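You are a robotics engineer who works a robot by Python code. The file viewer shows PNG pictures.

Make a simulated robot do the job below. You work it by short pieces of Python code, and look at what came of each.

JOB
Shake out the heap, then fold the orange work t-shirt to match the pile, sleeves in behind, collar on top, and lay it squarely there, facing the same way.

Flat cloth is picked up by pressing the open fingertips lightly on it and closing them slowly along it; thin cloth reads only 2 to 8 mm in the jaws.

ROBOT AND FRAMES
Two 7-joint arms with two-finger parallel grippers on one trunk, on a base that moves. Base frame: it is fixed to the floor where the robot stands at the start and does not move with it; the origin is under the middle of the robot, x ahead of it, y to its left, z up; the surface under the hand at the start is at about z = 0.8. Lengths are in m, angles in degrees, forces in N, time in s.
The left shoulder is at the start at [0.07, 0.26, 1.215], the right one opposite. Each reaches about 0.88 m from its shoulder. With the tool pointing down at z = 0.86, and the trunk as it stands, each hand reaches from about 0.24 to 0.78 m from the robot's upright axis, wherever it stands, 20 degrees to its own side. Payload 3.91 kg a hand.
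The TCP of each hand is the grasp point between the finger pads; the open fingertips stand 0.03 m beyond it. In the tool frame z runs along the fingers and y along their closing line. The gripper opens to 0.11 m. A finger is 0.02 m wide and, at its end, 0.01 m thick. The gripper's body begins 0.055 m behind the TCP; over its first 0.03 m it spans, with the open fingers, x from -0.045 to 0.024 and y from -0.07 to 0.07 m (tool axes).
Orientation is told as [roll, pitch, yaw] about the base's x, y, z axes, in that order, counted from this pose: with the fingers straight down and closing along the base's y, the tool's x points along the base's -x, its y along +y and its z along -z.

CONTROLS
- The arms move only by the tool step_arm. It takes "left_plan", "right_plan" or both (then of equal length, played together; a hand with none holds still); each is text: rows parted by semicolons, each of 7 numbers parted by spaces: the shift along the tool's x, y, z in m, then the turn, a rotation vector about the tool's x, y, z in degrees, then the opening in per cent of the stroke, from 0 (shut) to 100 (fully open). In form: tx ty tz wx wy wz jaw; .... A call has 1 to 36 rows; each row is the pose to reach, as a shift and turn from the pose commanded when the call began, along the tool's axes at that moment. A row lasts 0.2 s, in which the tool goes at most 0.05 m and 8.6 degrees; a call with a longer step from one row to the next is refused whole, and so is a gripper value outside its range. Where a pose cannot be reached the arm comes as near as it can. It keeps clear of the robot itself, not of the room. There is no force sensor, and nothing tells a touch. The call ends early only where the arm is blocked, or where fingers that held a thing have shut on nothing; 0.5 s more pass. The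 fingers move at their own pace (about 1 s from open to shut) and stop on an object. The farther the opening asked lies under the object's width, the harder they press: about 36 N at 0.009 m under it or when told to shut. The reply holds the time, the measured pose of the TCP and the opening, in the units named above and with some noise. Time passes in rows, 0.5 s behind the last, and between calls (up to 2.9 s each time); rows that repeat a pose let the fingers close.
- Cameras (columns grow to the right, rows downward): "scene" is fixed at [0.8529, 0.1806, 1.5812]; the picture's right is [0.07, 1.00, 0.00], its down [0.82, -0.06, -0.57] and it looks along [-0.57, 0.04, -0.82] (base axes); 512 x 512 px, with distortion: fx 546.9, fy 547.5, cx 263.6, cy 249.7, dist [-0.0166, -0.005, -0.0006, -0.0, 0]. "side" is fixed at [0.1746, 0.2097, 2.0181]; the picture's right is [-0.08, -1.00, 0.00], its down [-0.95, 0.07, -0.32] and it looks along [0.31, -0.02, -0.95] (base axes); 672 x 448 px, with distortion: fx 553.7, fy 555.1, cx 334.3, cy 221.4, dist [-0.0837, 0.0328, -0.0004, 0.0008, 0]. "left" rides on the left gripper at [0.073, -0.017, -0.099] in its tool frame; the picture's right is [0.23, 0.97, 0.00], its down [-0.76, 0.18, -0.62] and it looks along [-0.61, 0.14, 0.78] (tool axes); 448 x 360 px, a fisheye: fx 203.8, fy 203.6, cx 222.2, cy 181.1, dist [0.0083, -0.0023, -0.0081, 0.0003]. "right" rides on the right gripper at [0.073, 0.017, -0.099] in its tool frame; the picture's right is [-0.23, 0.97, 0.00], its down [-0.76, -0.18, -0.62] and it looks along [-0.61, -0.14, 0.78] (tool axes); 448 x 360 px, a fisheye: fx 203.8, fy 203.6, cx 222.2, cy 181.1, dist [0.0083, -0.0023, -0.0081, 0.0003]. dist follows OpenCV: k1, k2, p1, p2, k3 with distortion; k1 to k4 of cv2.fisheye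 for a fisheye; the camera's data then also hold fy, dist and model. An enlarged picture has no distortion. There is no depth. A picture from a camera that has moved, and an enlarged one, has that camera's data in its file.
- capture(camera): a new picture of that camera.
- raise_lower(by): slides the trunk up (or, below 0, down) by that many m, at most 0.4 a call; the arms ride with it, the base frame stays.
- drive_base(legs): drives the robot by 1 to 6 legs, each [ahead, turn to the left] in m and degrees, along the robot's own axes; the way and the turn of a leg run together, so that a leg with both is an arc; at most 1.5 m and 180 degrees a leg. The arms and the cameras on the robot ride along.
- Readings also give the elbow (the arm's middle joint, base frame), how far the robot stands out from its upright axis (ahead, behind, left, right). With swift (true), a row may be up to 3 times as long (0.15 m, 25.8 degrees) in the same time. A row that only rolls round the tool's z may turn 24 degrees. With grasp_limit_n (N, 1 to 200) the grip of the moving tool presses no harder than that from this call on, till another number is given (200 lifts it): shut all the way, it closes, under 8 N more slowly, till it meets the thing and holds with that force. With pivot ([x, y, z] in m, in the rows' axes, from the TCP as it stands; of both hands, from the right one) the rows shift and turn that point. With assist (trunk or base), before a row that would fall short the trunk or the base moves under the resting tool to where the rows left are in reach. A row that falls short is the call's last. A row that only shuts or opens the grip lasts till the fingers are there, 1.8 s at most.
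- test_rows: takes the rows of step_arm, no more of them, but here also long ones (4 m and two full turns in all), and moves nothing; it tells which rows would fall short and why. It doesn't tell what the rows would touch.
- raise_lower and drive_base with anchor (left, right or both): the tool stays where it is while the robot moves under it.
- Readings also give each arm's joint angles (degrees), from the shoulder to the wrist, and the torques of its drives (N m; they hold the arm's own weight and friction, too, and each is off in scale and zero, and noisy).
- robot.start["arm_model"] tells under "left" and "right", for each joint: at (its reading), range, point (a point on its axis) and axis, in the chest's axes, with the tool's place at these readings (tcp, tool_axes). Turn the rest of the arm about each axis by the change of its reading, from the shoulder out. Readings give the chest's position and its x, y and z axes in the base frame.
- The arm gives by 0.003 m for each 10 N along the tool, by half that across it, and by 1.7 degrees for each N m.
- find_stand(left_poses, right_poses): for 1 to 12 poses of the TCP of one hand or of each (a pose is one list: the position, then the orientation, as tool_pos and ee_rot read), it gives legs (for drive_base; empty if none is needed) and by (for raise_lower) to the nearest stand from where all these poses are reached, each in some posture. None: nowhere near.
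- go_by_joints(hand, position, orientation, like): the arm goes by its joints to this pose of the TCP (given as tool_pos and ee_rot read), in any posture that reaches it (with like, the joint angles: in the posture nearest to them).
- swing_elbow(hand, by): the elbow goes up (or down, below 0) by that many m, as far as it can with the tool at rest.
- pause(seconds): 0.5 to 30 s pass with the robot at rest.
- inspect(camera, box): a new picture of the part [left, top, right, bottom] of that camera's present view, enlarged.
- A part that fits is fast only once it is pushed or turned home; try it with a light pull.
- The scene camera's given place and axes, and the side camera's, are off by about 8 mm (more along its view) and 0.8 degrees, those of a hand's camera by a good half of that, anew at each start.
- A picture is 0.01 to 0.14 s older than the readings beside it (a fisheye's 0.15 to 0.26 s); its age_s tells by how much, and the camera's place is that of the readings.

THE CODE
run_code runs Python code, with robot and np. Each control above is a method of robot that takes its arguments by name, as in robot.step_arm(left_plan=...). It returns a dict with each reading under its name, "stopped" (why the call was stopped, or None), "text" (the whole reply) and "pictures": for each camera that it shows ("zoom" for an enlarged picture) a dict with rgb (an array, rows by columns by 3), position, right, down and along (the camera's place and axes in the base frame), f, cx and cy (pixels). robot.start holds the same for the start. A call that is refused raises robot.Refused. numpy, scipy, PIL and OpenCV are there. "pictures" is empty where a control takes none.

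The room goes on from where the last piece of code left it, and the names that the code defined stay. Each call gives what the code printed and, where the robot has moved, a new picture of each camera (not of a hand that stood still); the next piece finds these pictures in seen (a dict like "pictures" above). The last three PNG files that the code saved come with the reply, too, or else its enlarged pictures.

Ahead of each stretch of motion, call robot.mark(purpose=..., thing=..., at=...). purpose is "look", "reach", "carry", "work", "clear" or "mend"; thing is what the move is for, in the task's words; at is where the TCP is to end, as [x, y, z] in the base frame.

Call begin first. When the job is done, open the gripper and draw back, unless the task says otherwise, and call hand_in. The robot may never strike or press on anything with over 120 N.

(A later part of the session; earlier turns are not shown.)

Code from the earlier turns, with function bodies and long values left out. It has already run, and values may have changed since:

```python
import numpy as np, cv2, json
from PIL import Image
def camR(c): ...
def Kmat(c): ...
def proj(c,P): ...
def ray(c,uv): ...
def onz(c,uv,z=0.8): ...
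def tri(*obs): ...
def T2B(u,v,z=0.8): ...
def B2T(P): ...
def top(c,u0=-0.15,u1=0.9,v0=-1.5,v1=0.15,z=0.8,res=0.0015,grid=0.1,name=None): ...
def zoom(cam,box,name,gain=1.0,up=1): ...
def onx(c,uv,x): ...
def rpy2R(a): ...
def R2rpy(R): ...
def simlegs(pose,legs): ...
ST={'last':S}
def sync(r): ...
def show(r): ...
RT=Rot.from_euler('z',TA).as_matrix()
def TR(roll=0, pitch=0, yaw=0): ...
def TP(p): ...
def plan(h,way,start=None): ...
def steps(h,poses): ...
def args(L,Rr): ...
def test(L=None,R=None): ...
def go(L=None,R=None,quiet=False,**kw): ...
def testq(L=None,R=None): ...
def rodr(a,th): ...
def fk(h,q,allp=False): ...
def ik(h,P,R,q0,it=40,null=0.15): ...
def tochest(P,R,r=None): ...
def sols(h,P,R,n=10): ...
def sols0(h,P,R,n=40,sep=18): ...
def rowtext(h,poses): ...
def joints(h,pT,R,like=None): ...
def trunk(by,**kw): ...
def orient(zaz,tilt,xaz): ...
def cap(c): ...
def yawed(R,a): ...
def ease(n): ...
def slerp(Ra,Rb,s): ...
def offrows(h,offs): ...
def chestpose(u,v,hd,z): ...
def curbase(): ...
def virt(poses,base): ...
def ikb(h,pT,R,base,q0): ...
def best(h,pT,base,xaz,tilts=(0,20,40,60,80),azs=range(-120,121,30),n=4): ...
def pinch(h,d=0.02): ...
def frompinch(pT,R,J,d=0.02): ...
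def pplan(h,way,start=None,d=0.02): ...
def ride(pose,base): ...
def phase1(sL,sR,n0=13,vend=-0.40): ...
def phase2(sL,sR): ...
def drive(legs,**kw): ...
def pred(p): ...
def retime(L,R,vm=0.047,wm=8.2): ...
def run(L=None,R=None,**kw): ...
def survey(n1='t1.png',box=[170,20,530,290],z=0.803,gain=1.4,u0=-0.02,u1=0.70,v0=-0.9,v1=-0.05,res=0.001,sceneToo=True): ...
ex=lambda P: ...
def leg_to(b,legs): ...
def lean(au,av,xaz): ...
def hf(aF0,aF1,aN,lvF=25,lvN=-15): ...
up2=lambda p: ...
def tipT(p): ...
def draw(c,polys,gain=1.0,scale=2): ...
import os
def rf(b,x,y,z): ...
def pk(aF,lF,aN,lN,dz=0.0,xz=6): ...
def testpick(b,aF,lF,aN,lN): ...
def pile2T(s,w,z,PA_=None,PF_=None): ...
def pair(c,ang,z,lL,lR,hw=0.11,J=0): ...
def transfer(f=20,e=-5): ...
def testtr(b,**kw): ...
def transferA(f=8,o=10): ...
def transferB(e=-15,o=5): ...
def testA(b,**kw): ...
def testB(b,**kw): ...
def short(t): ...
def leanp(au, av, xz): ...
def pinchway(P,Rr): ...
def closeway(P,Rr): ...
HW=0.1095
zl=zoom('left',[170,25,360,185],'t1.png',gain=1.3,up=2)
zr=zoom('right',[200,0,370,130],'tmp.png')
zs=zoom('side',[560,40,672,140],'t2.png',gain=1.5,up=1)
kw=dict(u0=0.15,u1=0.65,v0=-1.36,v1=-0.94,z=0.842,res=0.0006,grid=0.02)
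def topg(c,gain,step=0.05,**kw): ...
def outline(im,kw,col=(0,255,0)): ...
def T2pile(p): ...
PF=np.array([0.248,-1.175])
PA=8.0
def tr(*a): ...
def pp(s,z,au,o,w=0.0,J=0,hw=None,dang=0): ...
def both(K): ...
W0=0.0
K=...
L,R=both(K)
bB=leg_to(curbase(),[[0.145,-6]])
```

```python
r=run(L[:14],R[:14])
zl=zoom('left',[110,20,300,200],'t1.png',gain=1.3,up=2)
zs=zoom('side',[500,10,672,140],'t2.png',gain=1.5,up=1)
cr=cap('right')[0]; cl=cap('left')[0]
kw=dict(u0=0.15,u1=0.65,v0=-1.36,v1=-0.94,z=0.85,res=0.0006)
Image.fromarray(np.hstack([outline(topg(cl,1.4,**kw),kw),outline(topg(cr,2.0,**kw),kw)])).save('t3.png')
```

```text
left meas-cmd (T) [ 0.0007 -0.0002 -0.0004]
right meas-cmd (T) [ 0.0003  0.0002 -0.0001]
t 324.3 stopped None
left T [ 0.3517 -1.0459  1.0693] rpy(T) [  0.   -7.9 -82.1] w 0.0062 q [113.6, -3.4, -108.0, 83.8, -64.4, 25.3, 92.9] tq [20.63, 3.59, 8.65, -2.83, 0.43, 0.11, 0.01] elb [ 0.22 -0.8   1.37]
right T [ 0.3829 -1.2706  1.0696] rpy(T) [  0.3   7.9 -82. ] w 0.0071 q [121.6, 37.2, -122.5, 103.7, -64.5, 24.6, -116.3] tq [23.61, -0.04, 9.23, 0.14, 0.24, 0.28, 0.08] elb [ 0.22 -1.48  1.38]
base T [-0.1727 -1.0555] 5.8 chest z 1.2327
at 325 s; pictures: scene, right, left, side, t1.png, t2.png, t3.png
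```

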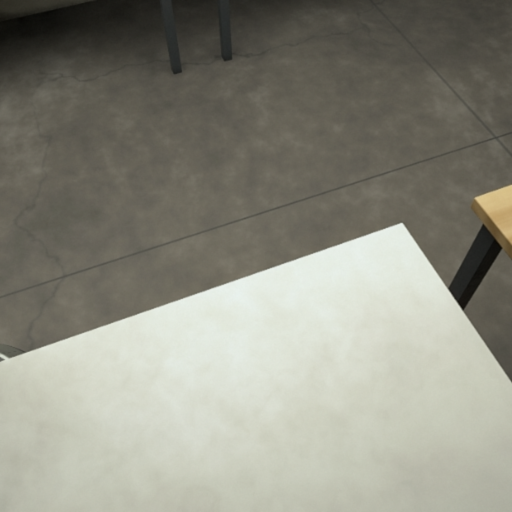

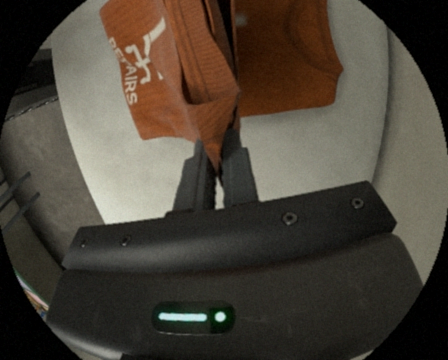

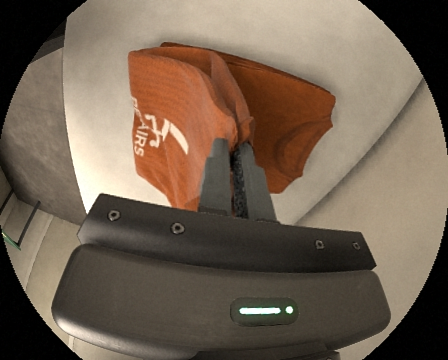

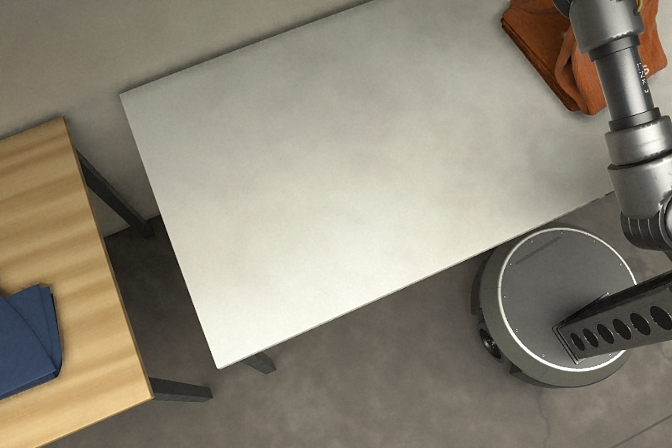

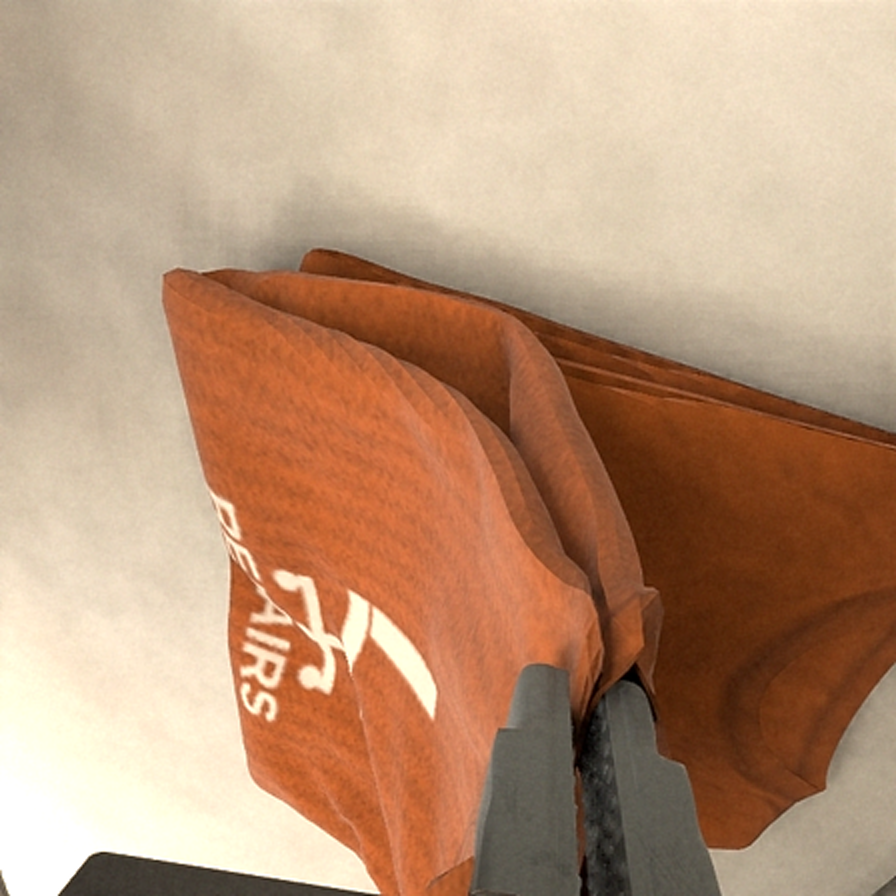

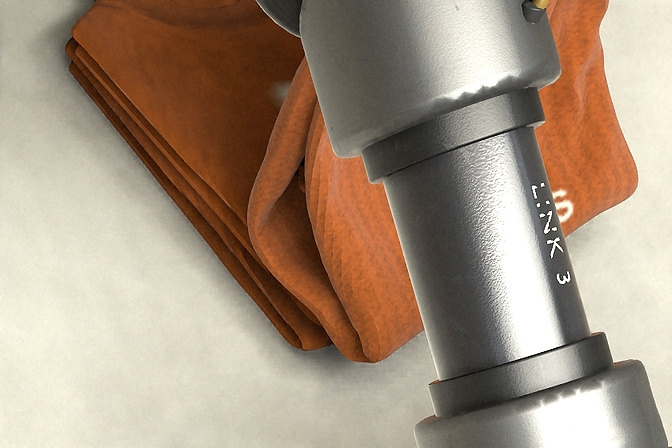

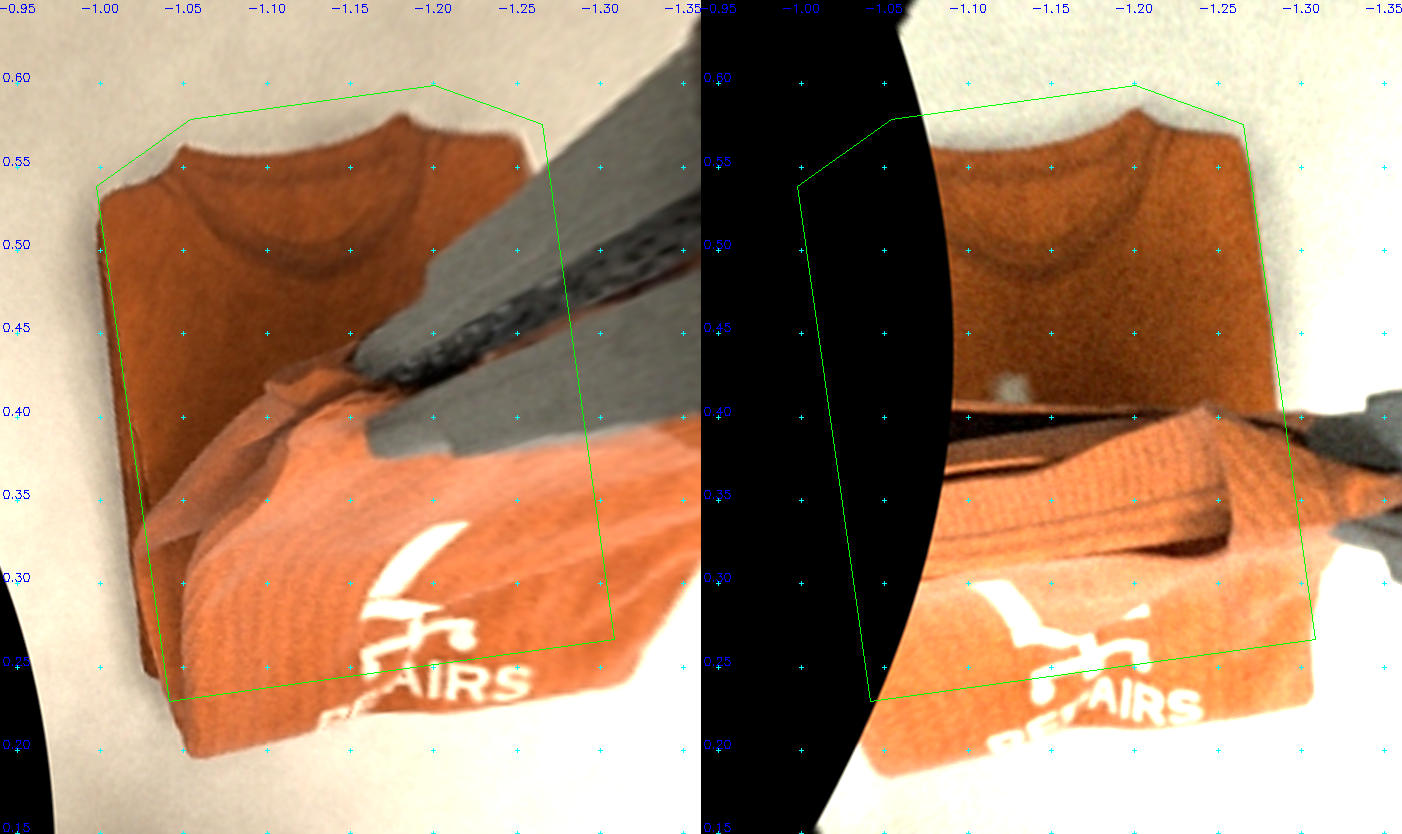

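```python
K=[(3,pp(0.165,1.02,-1,8,W0)),(6,pp(0.20,0.995,-3,8,W0))]
L,R=both(K)
r=run(L,R)
if r and not r['stopped']:
    r=drive([[0.145,-6]],anchor='both'); print(r['stopped'])
zl=zoom('left',[70,20,300,220],'t1.png',gain=1.3,up=2)
zs=zoom('side',[500,10,672,140],'t2.png',gain=1.5,up=1)
cr=cap('right')[0]; cl=cap('left')[0]
kw=dict(u0=0.15,u1=0.65,v0=-1.36,v1=-0.94,z=0.855,res=0.0006)
Image.fromarray(np.hstack([outline(topg(cl,1.4,**kw),kw),outline(topg(cr,2.0,**kw),kw)])).save('t3.png')
```

```text
left meas-cmd (T) [ 0.0004 -0.0007  0.    ]
right meas-cmd (T) [0.0003 0.0001 0.    ]
t 326.6 stopped None
left T [ 0.4321 -1.0351  1.0247] rpy(T) [ -2.8  -8.2 -81.9] w 0.0062 q [107.0, -11.8, -120.4, 55.2, -62.2, 37.8, 75.0] tq [23.63, 3.72, 6.97, -3.65, 0.35, 0.15, 0.05] elb [ 0.23 -0.85  1.32]
right T [ 0.4637 -1.2594  1.0247] rpy(T) [ -2.9   7.8 -82. ] w 0.0071 q [112.4, 25.6, -127.5, 77.2, -62.9, 32.8, -130.0] tq [27.53, 1.3, 8.1, -0.58, 0.37, 0.17, 0.22] elb [ 0.27 -1.41  1.35]
base T [-0.1727 -1.0555] 5.8 chest z 1.2327
t 330.4 stopped None
left T [ 0.4324 -1.0337  1.0249] rpy(T) [ -2.9  -7.8 -81.8] w 0.0062 q [108.6, 7.3, -105.4, 105.6, -64.0, 14.9, 108.2] tq [20.06, 1.33, 9.33, -2.13, 0.43, 0.23, -0.04] elb [ 0.4  -0.77  1.35]
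right T [ 0.4634 -1.2593  1.0246] rpy(T) [ -3.    7.8 -82.2] w 0.0071 q [114.6, 32.3, -118.4, 110.4, -62.7, 20.0, -110.6] tq [22.54, 0.77, 9.14, 0.23, 0.43, 0.22, 0.15] elb [ 0.35 -1.48  1.36]
base T [-0.0302 -1.0456] -0.1 chest z 1.2334
None
at 331 s; pictures: scene, right, left, side, t1.png, t2.png, t3.png
```

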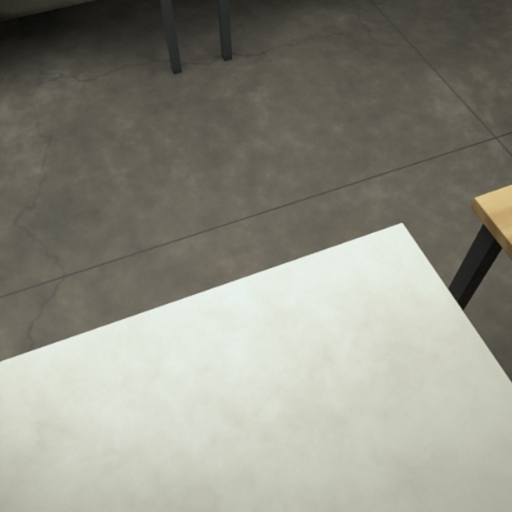

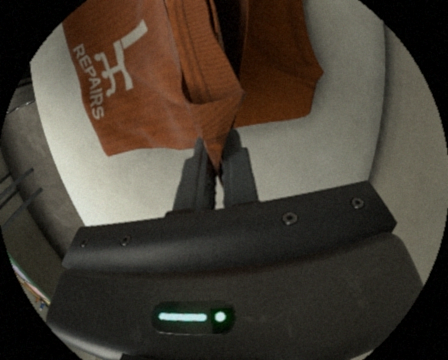

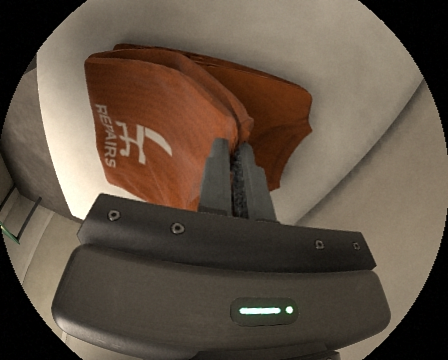

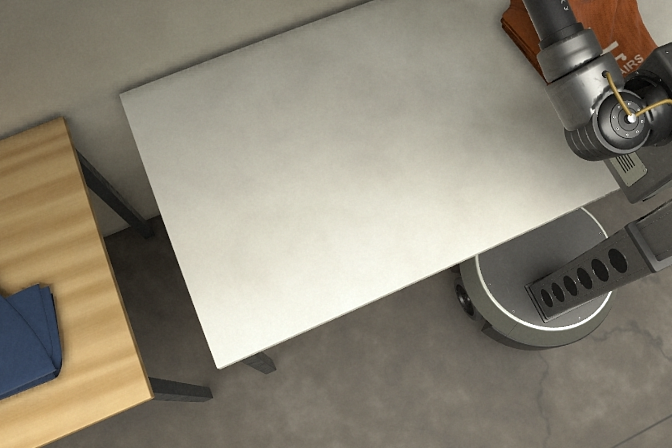

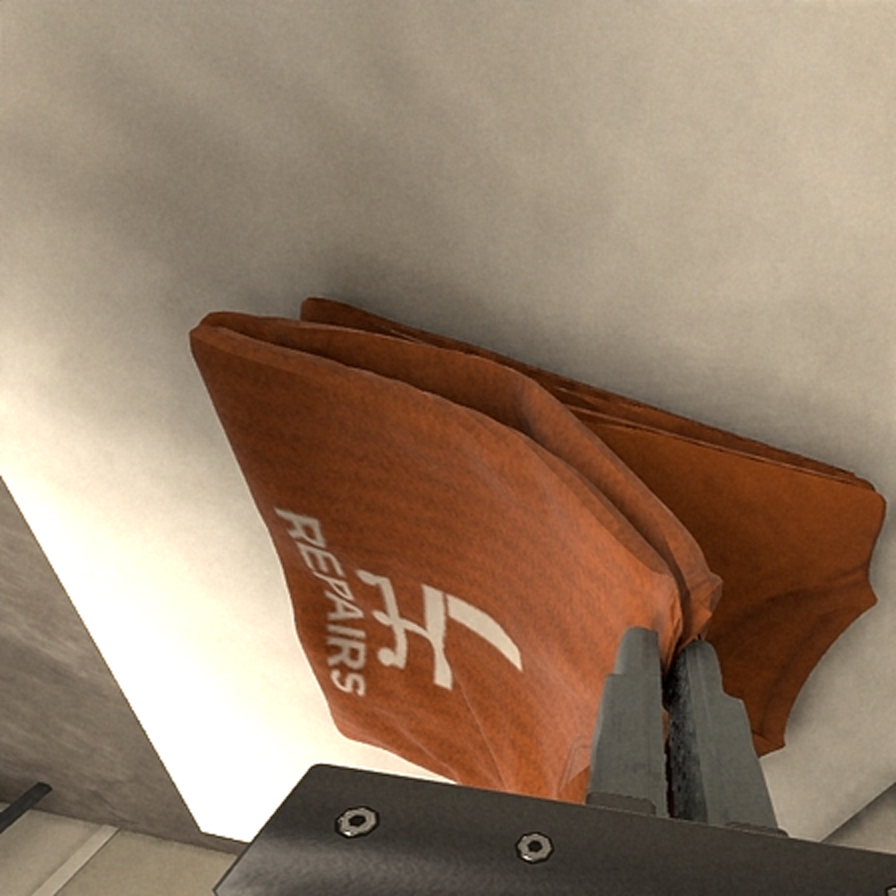

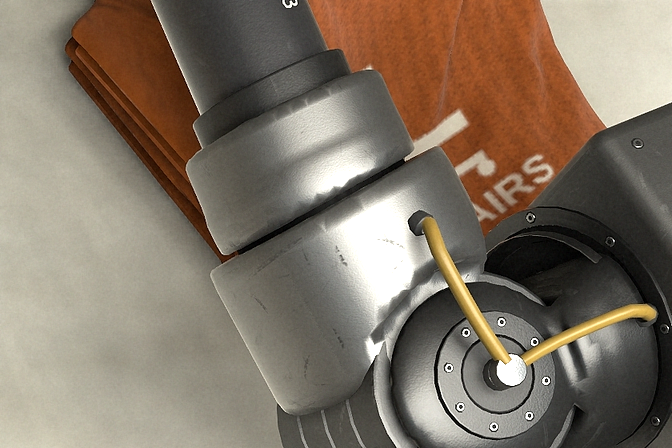

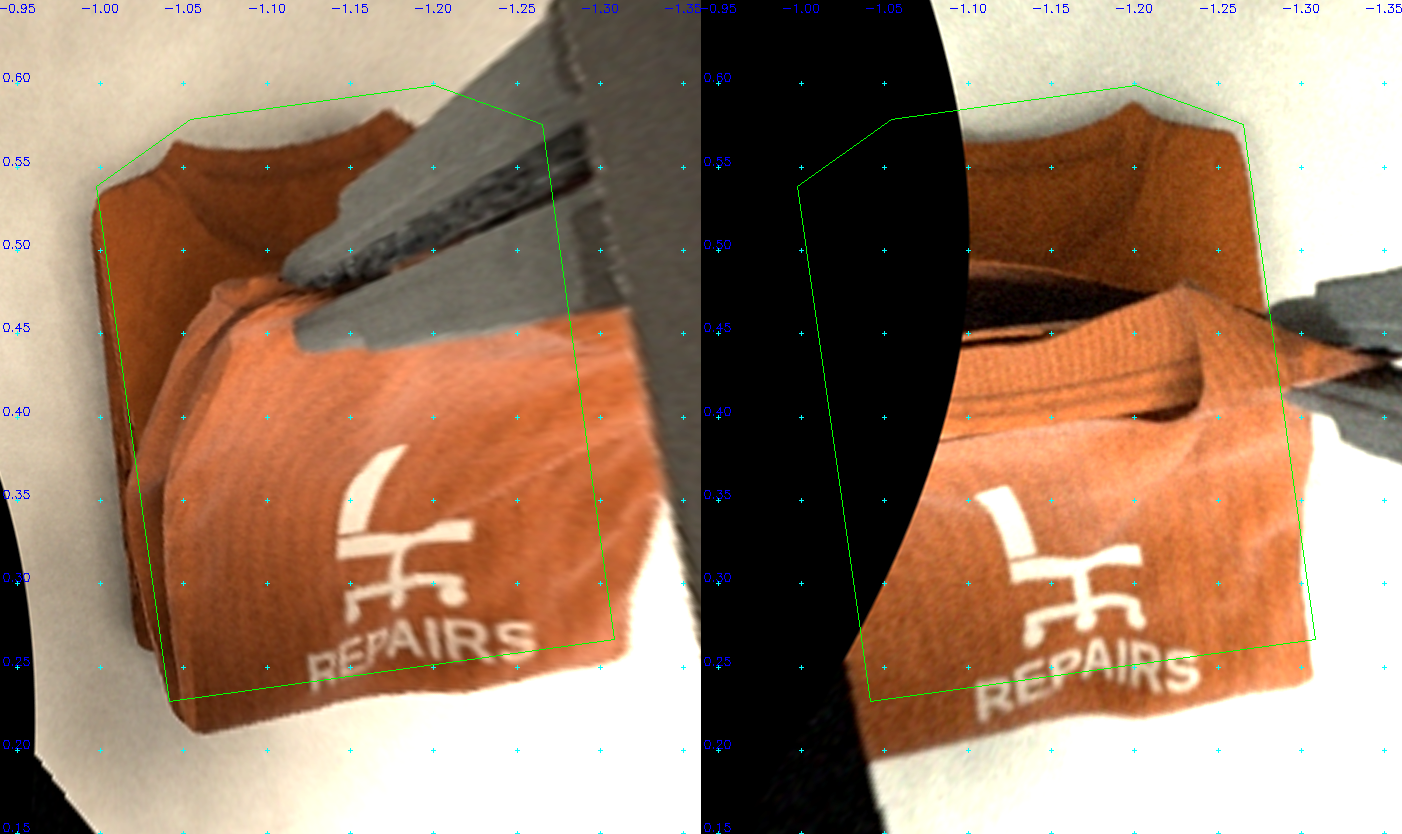

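```python
K=[(3,pp(0.238,0.958,-9,7,W0)),(6,pp(0.266,0.915,-16,5,W0)),(9,pp(0.280,0.876,-21,4,W0))]
L,R=both(K)
r=run(L,R)
zl=zoom('left',[20,40,300,240],'t1.png',gain=1.3,up=2)
zr=zoom('right',[20,0,330,220],'t2.png',gain=1.9,up=2)
cr=cap('right')[0]; cl=cap('left')[0]
kw=dict(u0=0.15,u1=0.65,v0=-1.36,v1=-0.94,z=0.862,res=0.0006)
Image.fromarray(np.hstack([outline(topg(cl,1.4,**kw),kw),outline(topg(cr,2.0,**kw),kw)])).save('t3.png')
```

```text
left meas-cmd (T) [-0.0003 -0.0005  0.0004]
right meas-cmd (T) [-0.0013 -0.0007 -0.0007]
t 333.5 stopped None
left T [ 0.5201 -1.0245  0.9043] rpy(T) [-20.8  -4.  -81.2] w 0.0062 q [94.1, -6.4, -124.2, 56.6, -63.9, 43.0, 74.3] tq [24.04, 0.95, 6.99, -2.43, 0.09, 0.44, -0.02] elb [ 0.42 -0.85  1.24]
right T [ 0.5501 -1.2457  0.9032] rpy(T) [-21.    4.2 -82.7] w 0.0071 q [97.0, 5.7, -137.0, 57.8, -65.9, 47.3, -137.7] tq [29.16, 2.75, 5.19, -0.88, -0.39, 0.39, 0.19] elb [ 0.42 -1.32  1.26]
base T [-0.0302 -1.0456] -0.1 chest z 1.2334
at 333 s; pictures: scene, right, left, side, t1.png, t2.png, t3.png
```

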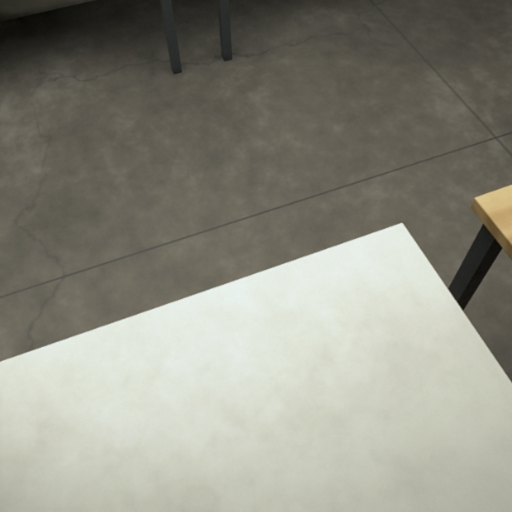

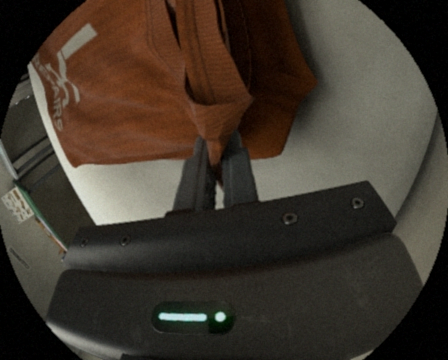

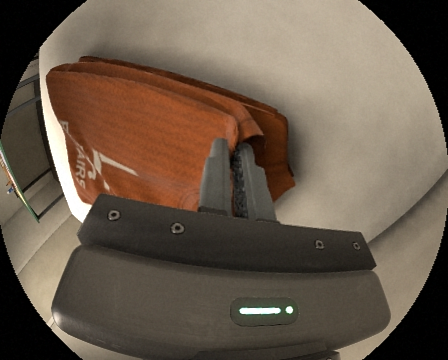

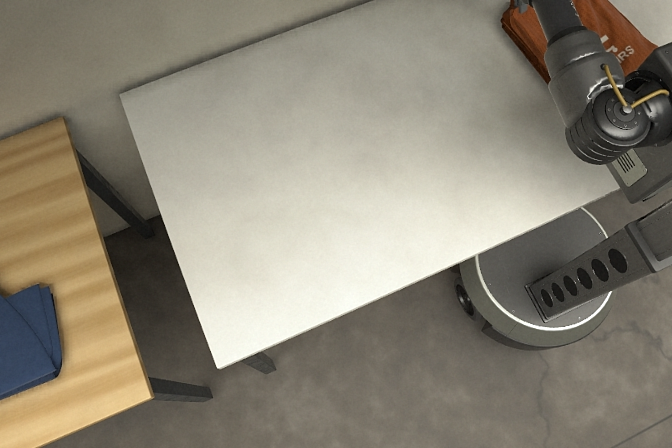

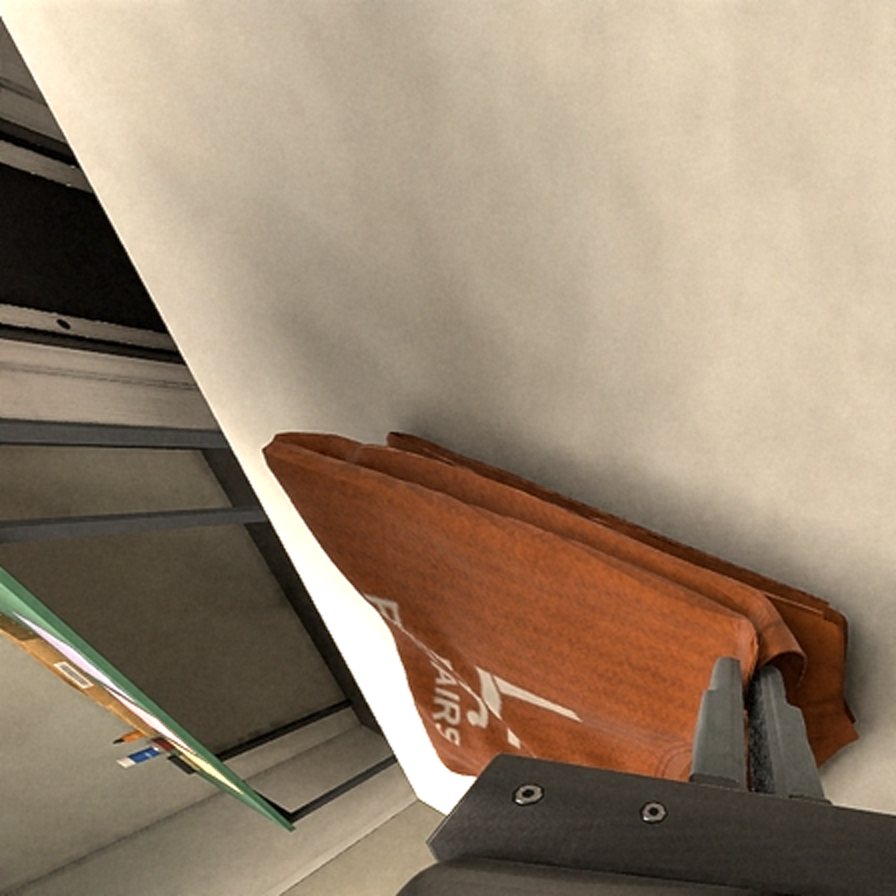

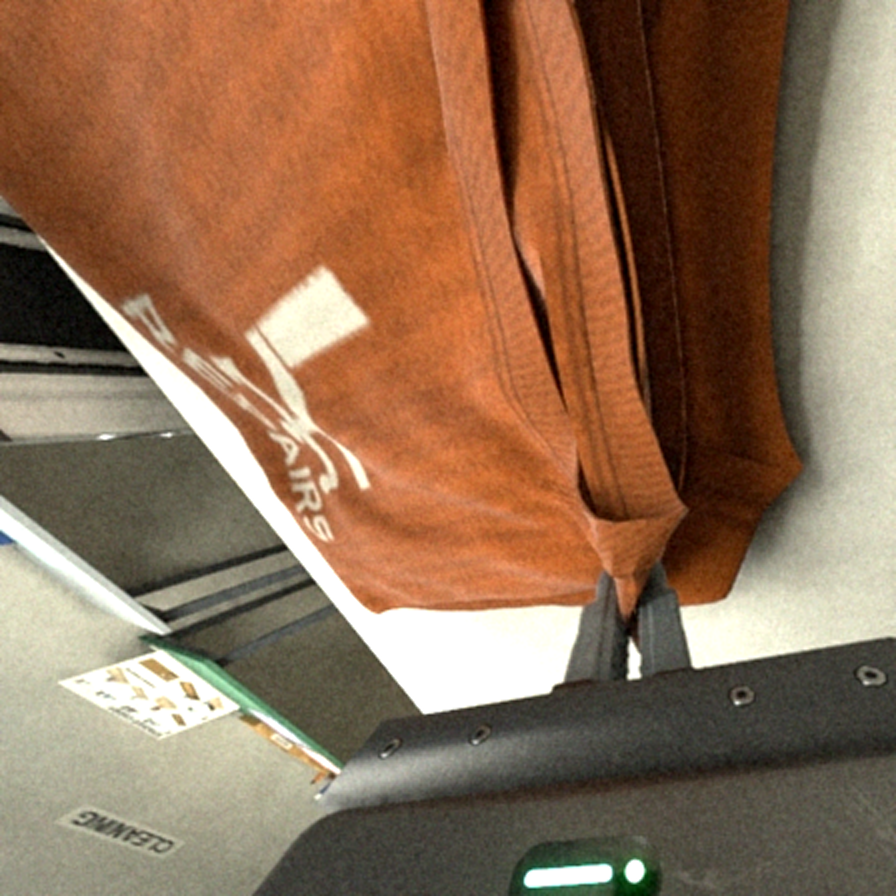

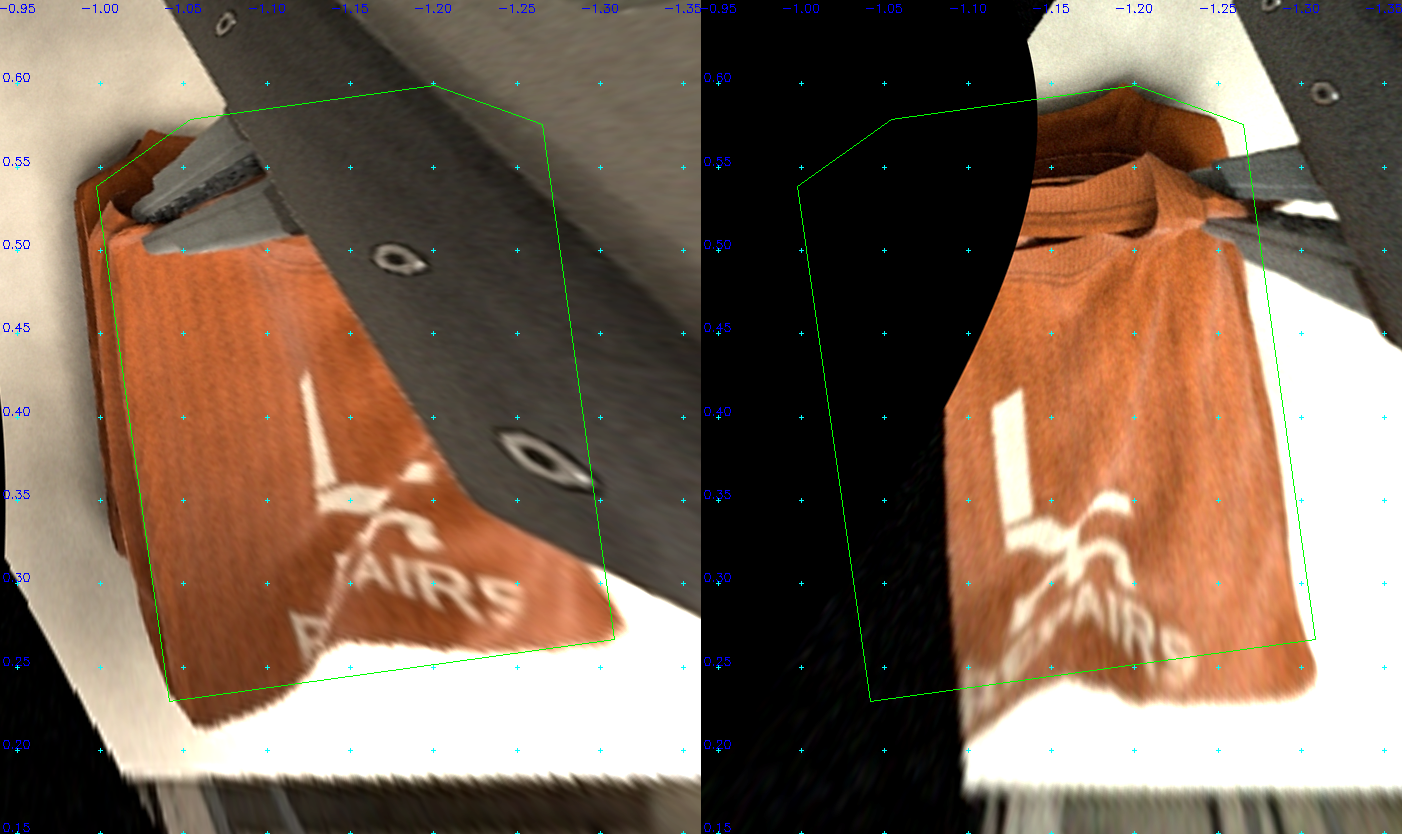

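```python
zs=zoom('side',[560,0,672,100],'t1.png',gain=1.5,up=1)
zs2=zoom('side',[490,0,580,90],'t2.png',gain=1.5,up=1)
kw=dict(u0=0.15,u1=0.65,v0=-1.36,v1=-0.94,z=0.862,res=0.0006)
kw2=dict(kw,z=0.84)
Image.fromarray(np.hstack([outline(topg(zs,1.4,**kw),kw),outline(topg(robot.start['pictures']['side'] if False else zs2,1.4,**kw2),kw)])).save('t3.png')
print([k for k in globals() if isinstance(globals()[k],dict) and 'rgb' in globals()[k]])
```

```text
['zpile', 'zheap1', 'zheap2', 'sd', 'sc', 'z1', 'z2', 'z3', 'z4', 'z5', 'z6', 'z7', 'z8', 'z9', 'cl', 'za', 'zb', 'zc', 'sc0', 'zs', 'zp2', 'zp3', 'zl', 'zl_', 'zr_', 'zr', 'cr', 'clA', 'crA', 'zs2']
at 333 s; pictures: t1.png, t2.png, t3.png
```

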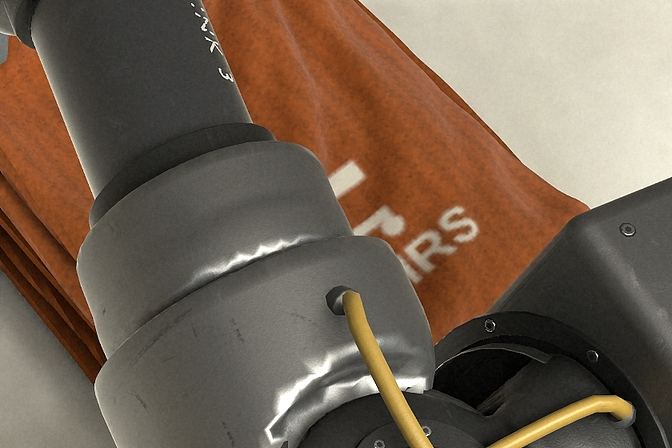

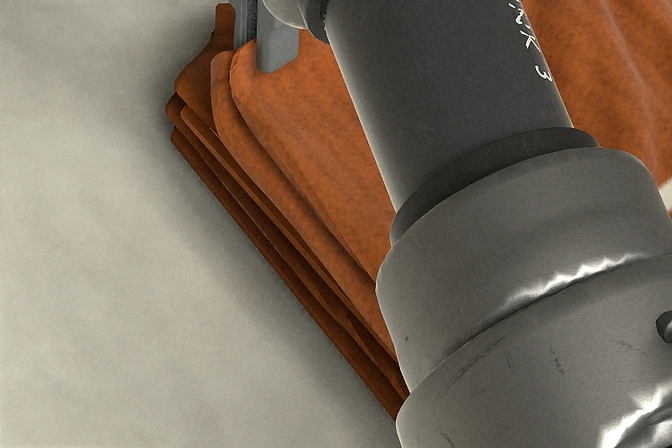

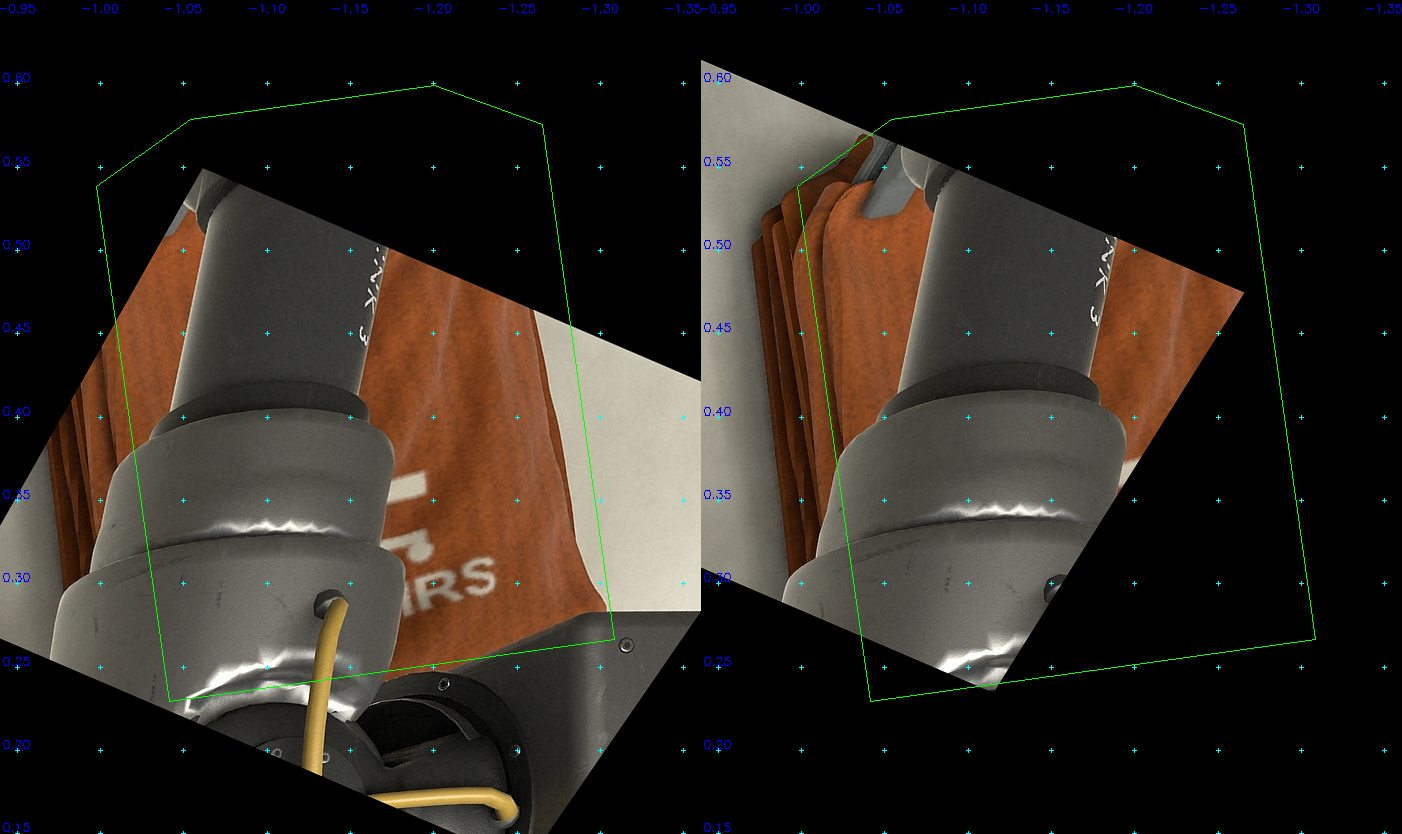

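```python
print(ST['last']['stands out'], curbase())
K=[(3,pp(0.283,0.859,-20,4,W0)),(4,pp(0.284,0.859,-19,4,W0,J=8)),(8,pp(0.303,0.864,-13,4,W0,J=45)),(11,pp(0.330,0.885,-6,4,W0,J=45)),(14,pp(0.335,0.94,0,4,W0,J=45)),(20,pp(0.25,1.08,8,0,W0,J=45,hw=0.13))]
L,R=both(K)
print(short(testq(*retime(L,R))))
for p in R:
    t=T2pile(tipT(p)); w=p[2]/100*0.11; y=RT.T@p[1][:,1]
    a=T2pile(tipT(p)+y*(w/2+0.01)); b=T2pile(tipT(p)-y*(w/2+0.01))
    print(np.round(t,3),round(p[2]),'corners',np.round(a[[0,2]],3),np.round(b[[0,2]],3),'wrist u',round(B2T(p[0]-0.27*p[1][:,2])[0],3))
```

```text
[0.71, 0.28, 0.32, 0.36] [-0.027  -1.0455  0.0176  1.2334]
every row is in reach
[ 0.281 -0.11   0.867] 0 corners [0.29  0.864] [0.272 0.871] wrist u 0.649
[ 0.282 -0.11   0.861] 0 corners [0.291 0.858] [0.273 0.865] wrist u 0.648
[ 0.283 -0.11   0.859] 0 corners [0.292 0.856] [0.274 0.862] wrist u 0.648
[ 0.284 -0.11   0.859] 8 corners [0.298 0.854] [0.27  0.864] wrist u 0.644
[ 0.287 -0.11   0.859] 17 corners [0.305 0.854] [0.268 0.865] wrist u 0.639
[ 0.291 -0.11   0.86 ] 26 corners [0.315 0.854] [0.267 0.867] wrist u 0.636
[ 0.297 -0.11   0.862] 36 corners [0.325 0.855] [0.268 0.869] wrist u 0.634
[ 0.303 -0.11   0.864] 45 corners [0.337 0.856] [0.269 0.872] wrist u 0.633
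[ 0.312 -0.109  0.868] 45 corners [0.346 0.862] [0.278 0.875] wrist u 0.63
[ 0.323 -0.11   0.876] 45 corners [0.358 0.871] [0.289 0.881] wrist u 0.629
[ 0.33  -0.109  0.885] 45 corners [0.365 0.881] [0.295 0.889] wrist u 0.624
[ 0.333 -0.11   0.899] 45 corners [0.367 0.897] [0.298 0.902] wrist u 0.616
[ 0.334 -0.109  0.919] 45 corners [0.369 0.918] [0.3  0.92] wrist u 0.608
[ 0.335 -0.109  0.94 ] 45 corners [0.37 0.94] [0.3  0.94] wrist u 0.598
[ 0.332 -0.11   0.961] 45 corners [0.367 0.962] [0.297 0.96 ] wrist u 0.588
[ 0.324 -0.112  0.982] 45 corners [0.359 0.984] [0.289 0.981] wrist u 0.573
[ 0.311 -0.115  1.005] 45 corners [0.346 1.008] [0.276 1.003] wrist u 0.553
[ 0.294 -0.12   1.029] 45 corners [0.329 1.032] [0.259 1.026] wrist u 0.529
[ 0.273 -0.125  1.054] 45 corners [0.308 1.058] [0.239 1.05 ] wrist u 0.502
[ 0.25 -0.13  1.08] 45 corners [0.284 1.085] [0.216 1.075] wrist u 0.472
at 333 s; pictures: scene, side
```

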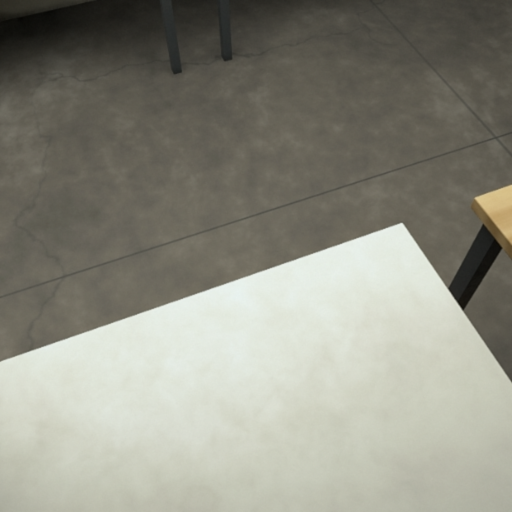

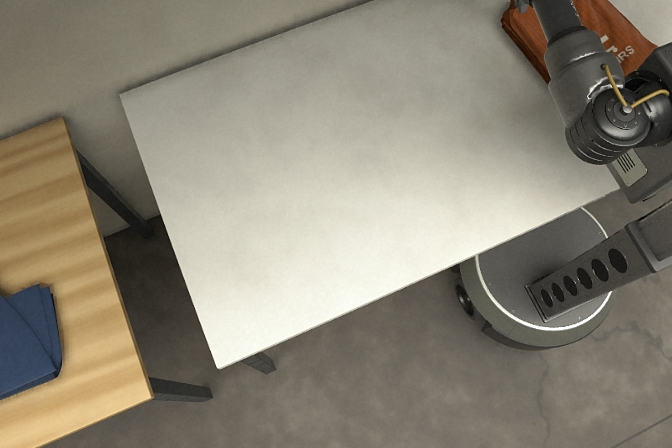

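```python
r=run(L[:3],R[:3])
robot.mark(purpose='clear',thing='folded orange work t-shirt',at=[float(x) for x in R[-1][0]])
r=run(L[3:9],R[3:9])
zl=zoom('left',[130,50,330,230],'t1.png',gain=1.3,up=2)
zr=zoom('right',[120,10,340,210],'t2.png',gain=1.9,up=2)
zs2=zoom('side',[490,0,580,90],'t3.png',gain=1.5,up=1)
```

```text
left meas-cmd (T) [-0.001  -0.0005  0.0003]
right meas-cmd (T) [-0.0009 -0.0003 -0.0004]
t 335.2 stopped None
left T [ 0.5219 -1.0242  0.8874] rpy(T) [-20.2  -3.8 -81.3] w 0.0062 q [93.6, -7.0, -126.8, 56.5, -60.7, 43.1, 75.9] tq [23.36, 0.61, 7.04, -2.01, 0.08, 0.44, 0.03] elb [ 0.42 -0.86  1.23]
right T [ 0.5531 -1.2449  0.8867] rpy(T) [-20.2   3.7 -82.7] w 0.0071 q [94.9, 5.5, -135.3, 55.5, -67.4, 45.0, -139.1] tq [29.9, 2.15, 4.65, -0.32, -0.4, 0.38, 0.22] elb [ 0.42 -1.32  1.24]
base T [-0.0302 -1.0456] -0.1 chest z 1.2289
left meas-cmd (T) [-0.0006 -0.0009 -0.0002]
right meas-cmd (T) [-0.0011 -0.0008 -0.0004]
t 337.0 stopped None
left T [ 0.5465 -1.0212  0.8974] rpy(T) [-11.   -4.1 -81.7] w 0.0495 q [95.7, -4.9, -124.2, 61.0, -59.4, 32.7, 78.5] tq [23.25, 1.25, 7.14, -2.32, 0.26, 0.24, -0.05] elb [ 0.42 -0.84  1.25]
right T [ 0.577  -1.2421  0.8972] rpy(T) [-10.6   4.1 -82.2] w 0.049 q [97.0, 10.4, -129.2, 62.5, -63.0, 33.4, -134.1] tq [29.28, 2.23, 5.85, -0.39, -0.1, 0.37, 0.23] elb [ 0.42 -1.35  1.26]
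base T [-0.0302 -1.0456] -0.1 chest z 1.2289
at 337 s; pictures: scene, right, left, side, t1.png, t2.png, t3.png
```

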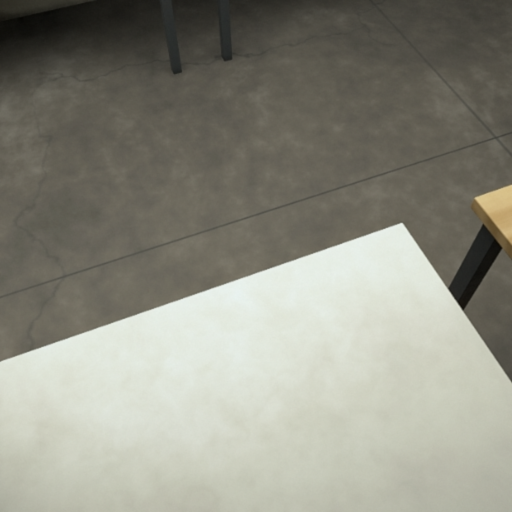

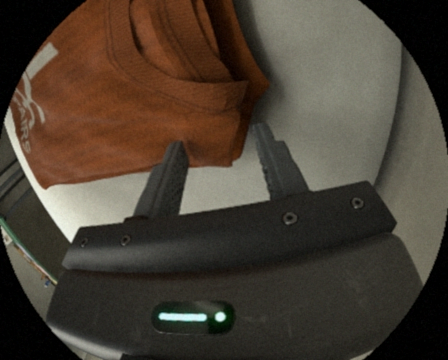

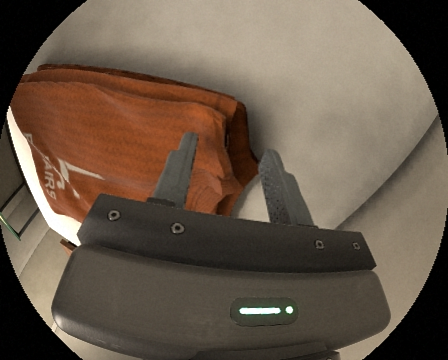

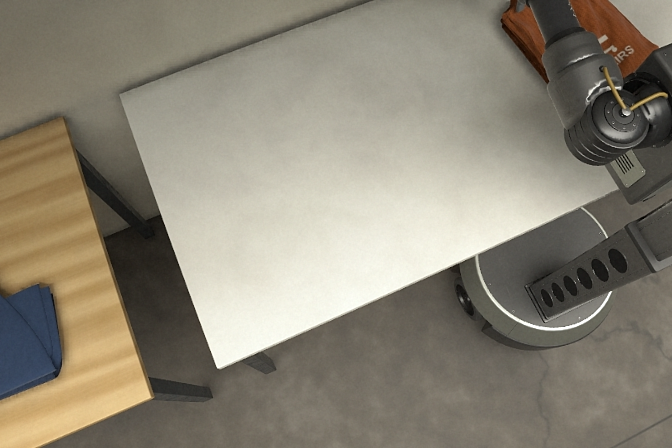

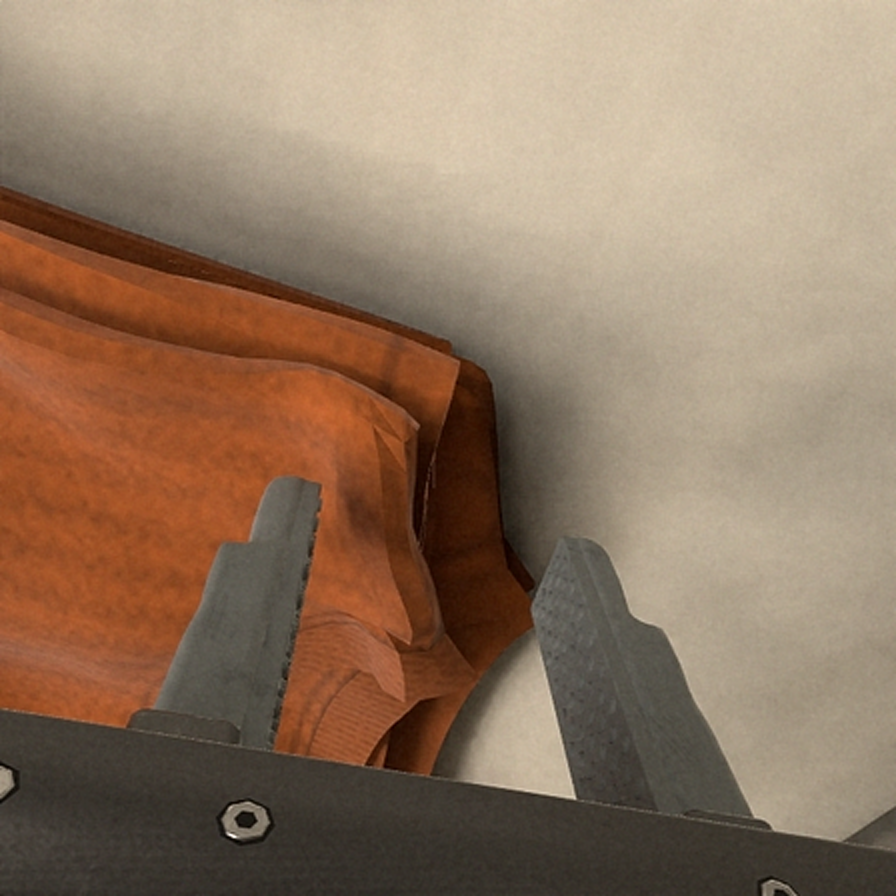

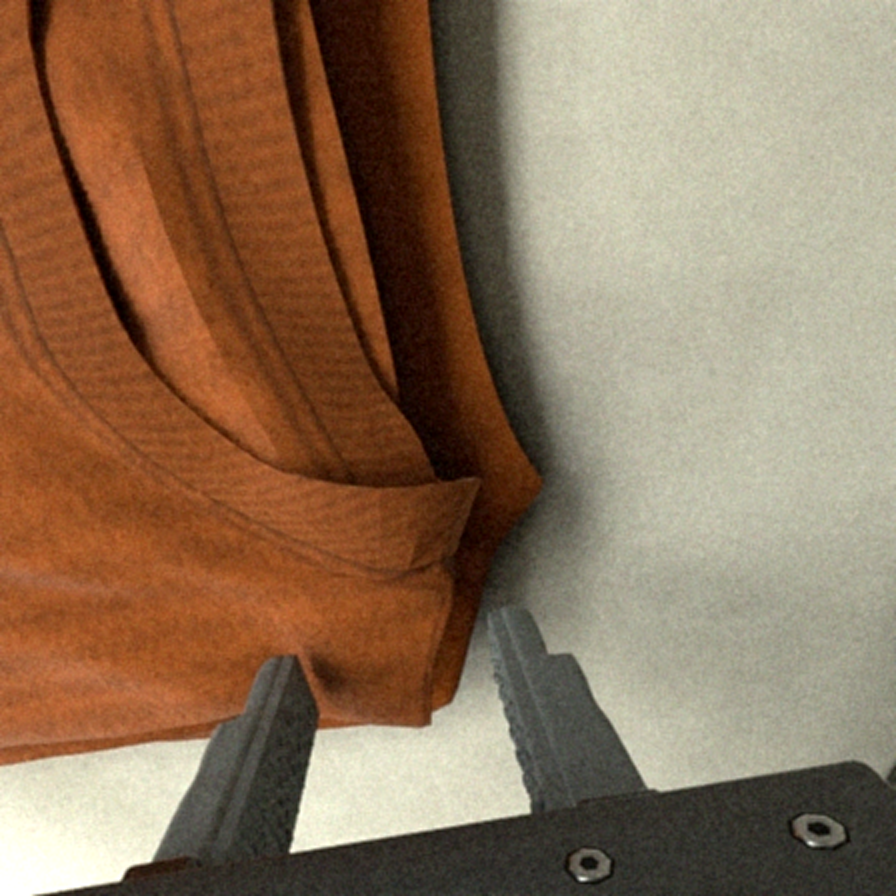

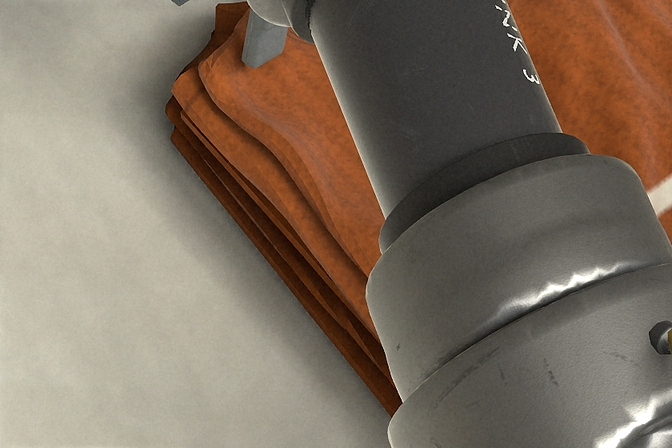

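```python
K=[(3,pp(0.316,0.925,-6,4,W0,J=45)),(7,pp(0.27,1.04,0,4,W0,J=45,hw=0.125)),(11,pp(0.17,1.12,2,4,W0,J=45,hw=0.15))]
L,R=both(K)
robot.mark(purpose='clear',thing='folded orange work t-shirt',at=[float(x) for x in R[-1][0]])
r=run(L,R)
cr=cap('right')[0]; cl=cap('left')[0]
kw=dict(u0=0.15,u1=0.65,v0=-1.36,v1=-0.94,z=0.862,res=0.0006)
Image.fromarray(np.hstack([outline(topg(cl,1.4,**kw),kw),outline(topg(cr,2.0,**kw),kw)])).save('t3.png')
```

```text
left meas-cmd (T) [-0.0007 -0.     -0.    ]
right meas-cmd (T) [-0.0012 -0.001  -0.0008]
t 340.1 stopped None
left T [ 0.3935 -1.0009  1.1499] rpy(T) [  2.   -3.9 -82.2] w 0.0495 q [125.6, 11.0, -97.8, 115.1, -70.4, 27.7, 115.6] tq [16.3, 1.79, 8.18, -3.6, 0.31, 0.12, -0.1] elb [ 0.35 -0.74  1.45]
right T [ 0.4353 -1.3031  1.1491] rpy(T) [  2.1   4.  -81.8] w 0.049 q [133.3, 38.3, -116.3, 117.6, -71.7, 29.9, -110.5] tq [19.22, -0.3, 8.47, -0.7, 0.32, 0.11, 0.26] elb [ 0.28 -1.52  1.44]
base T [-0.0302 -1.0456] -0.1 chest z 1.2294
at 340 s; pictures: scene, right, left, side, t3.png
```

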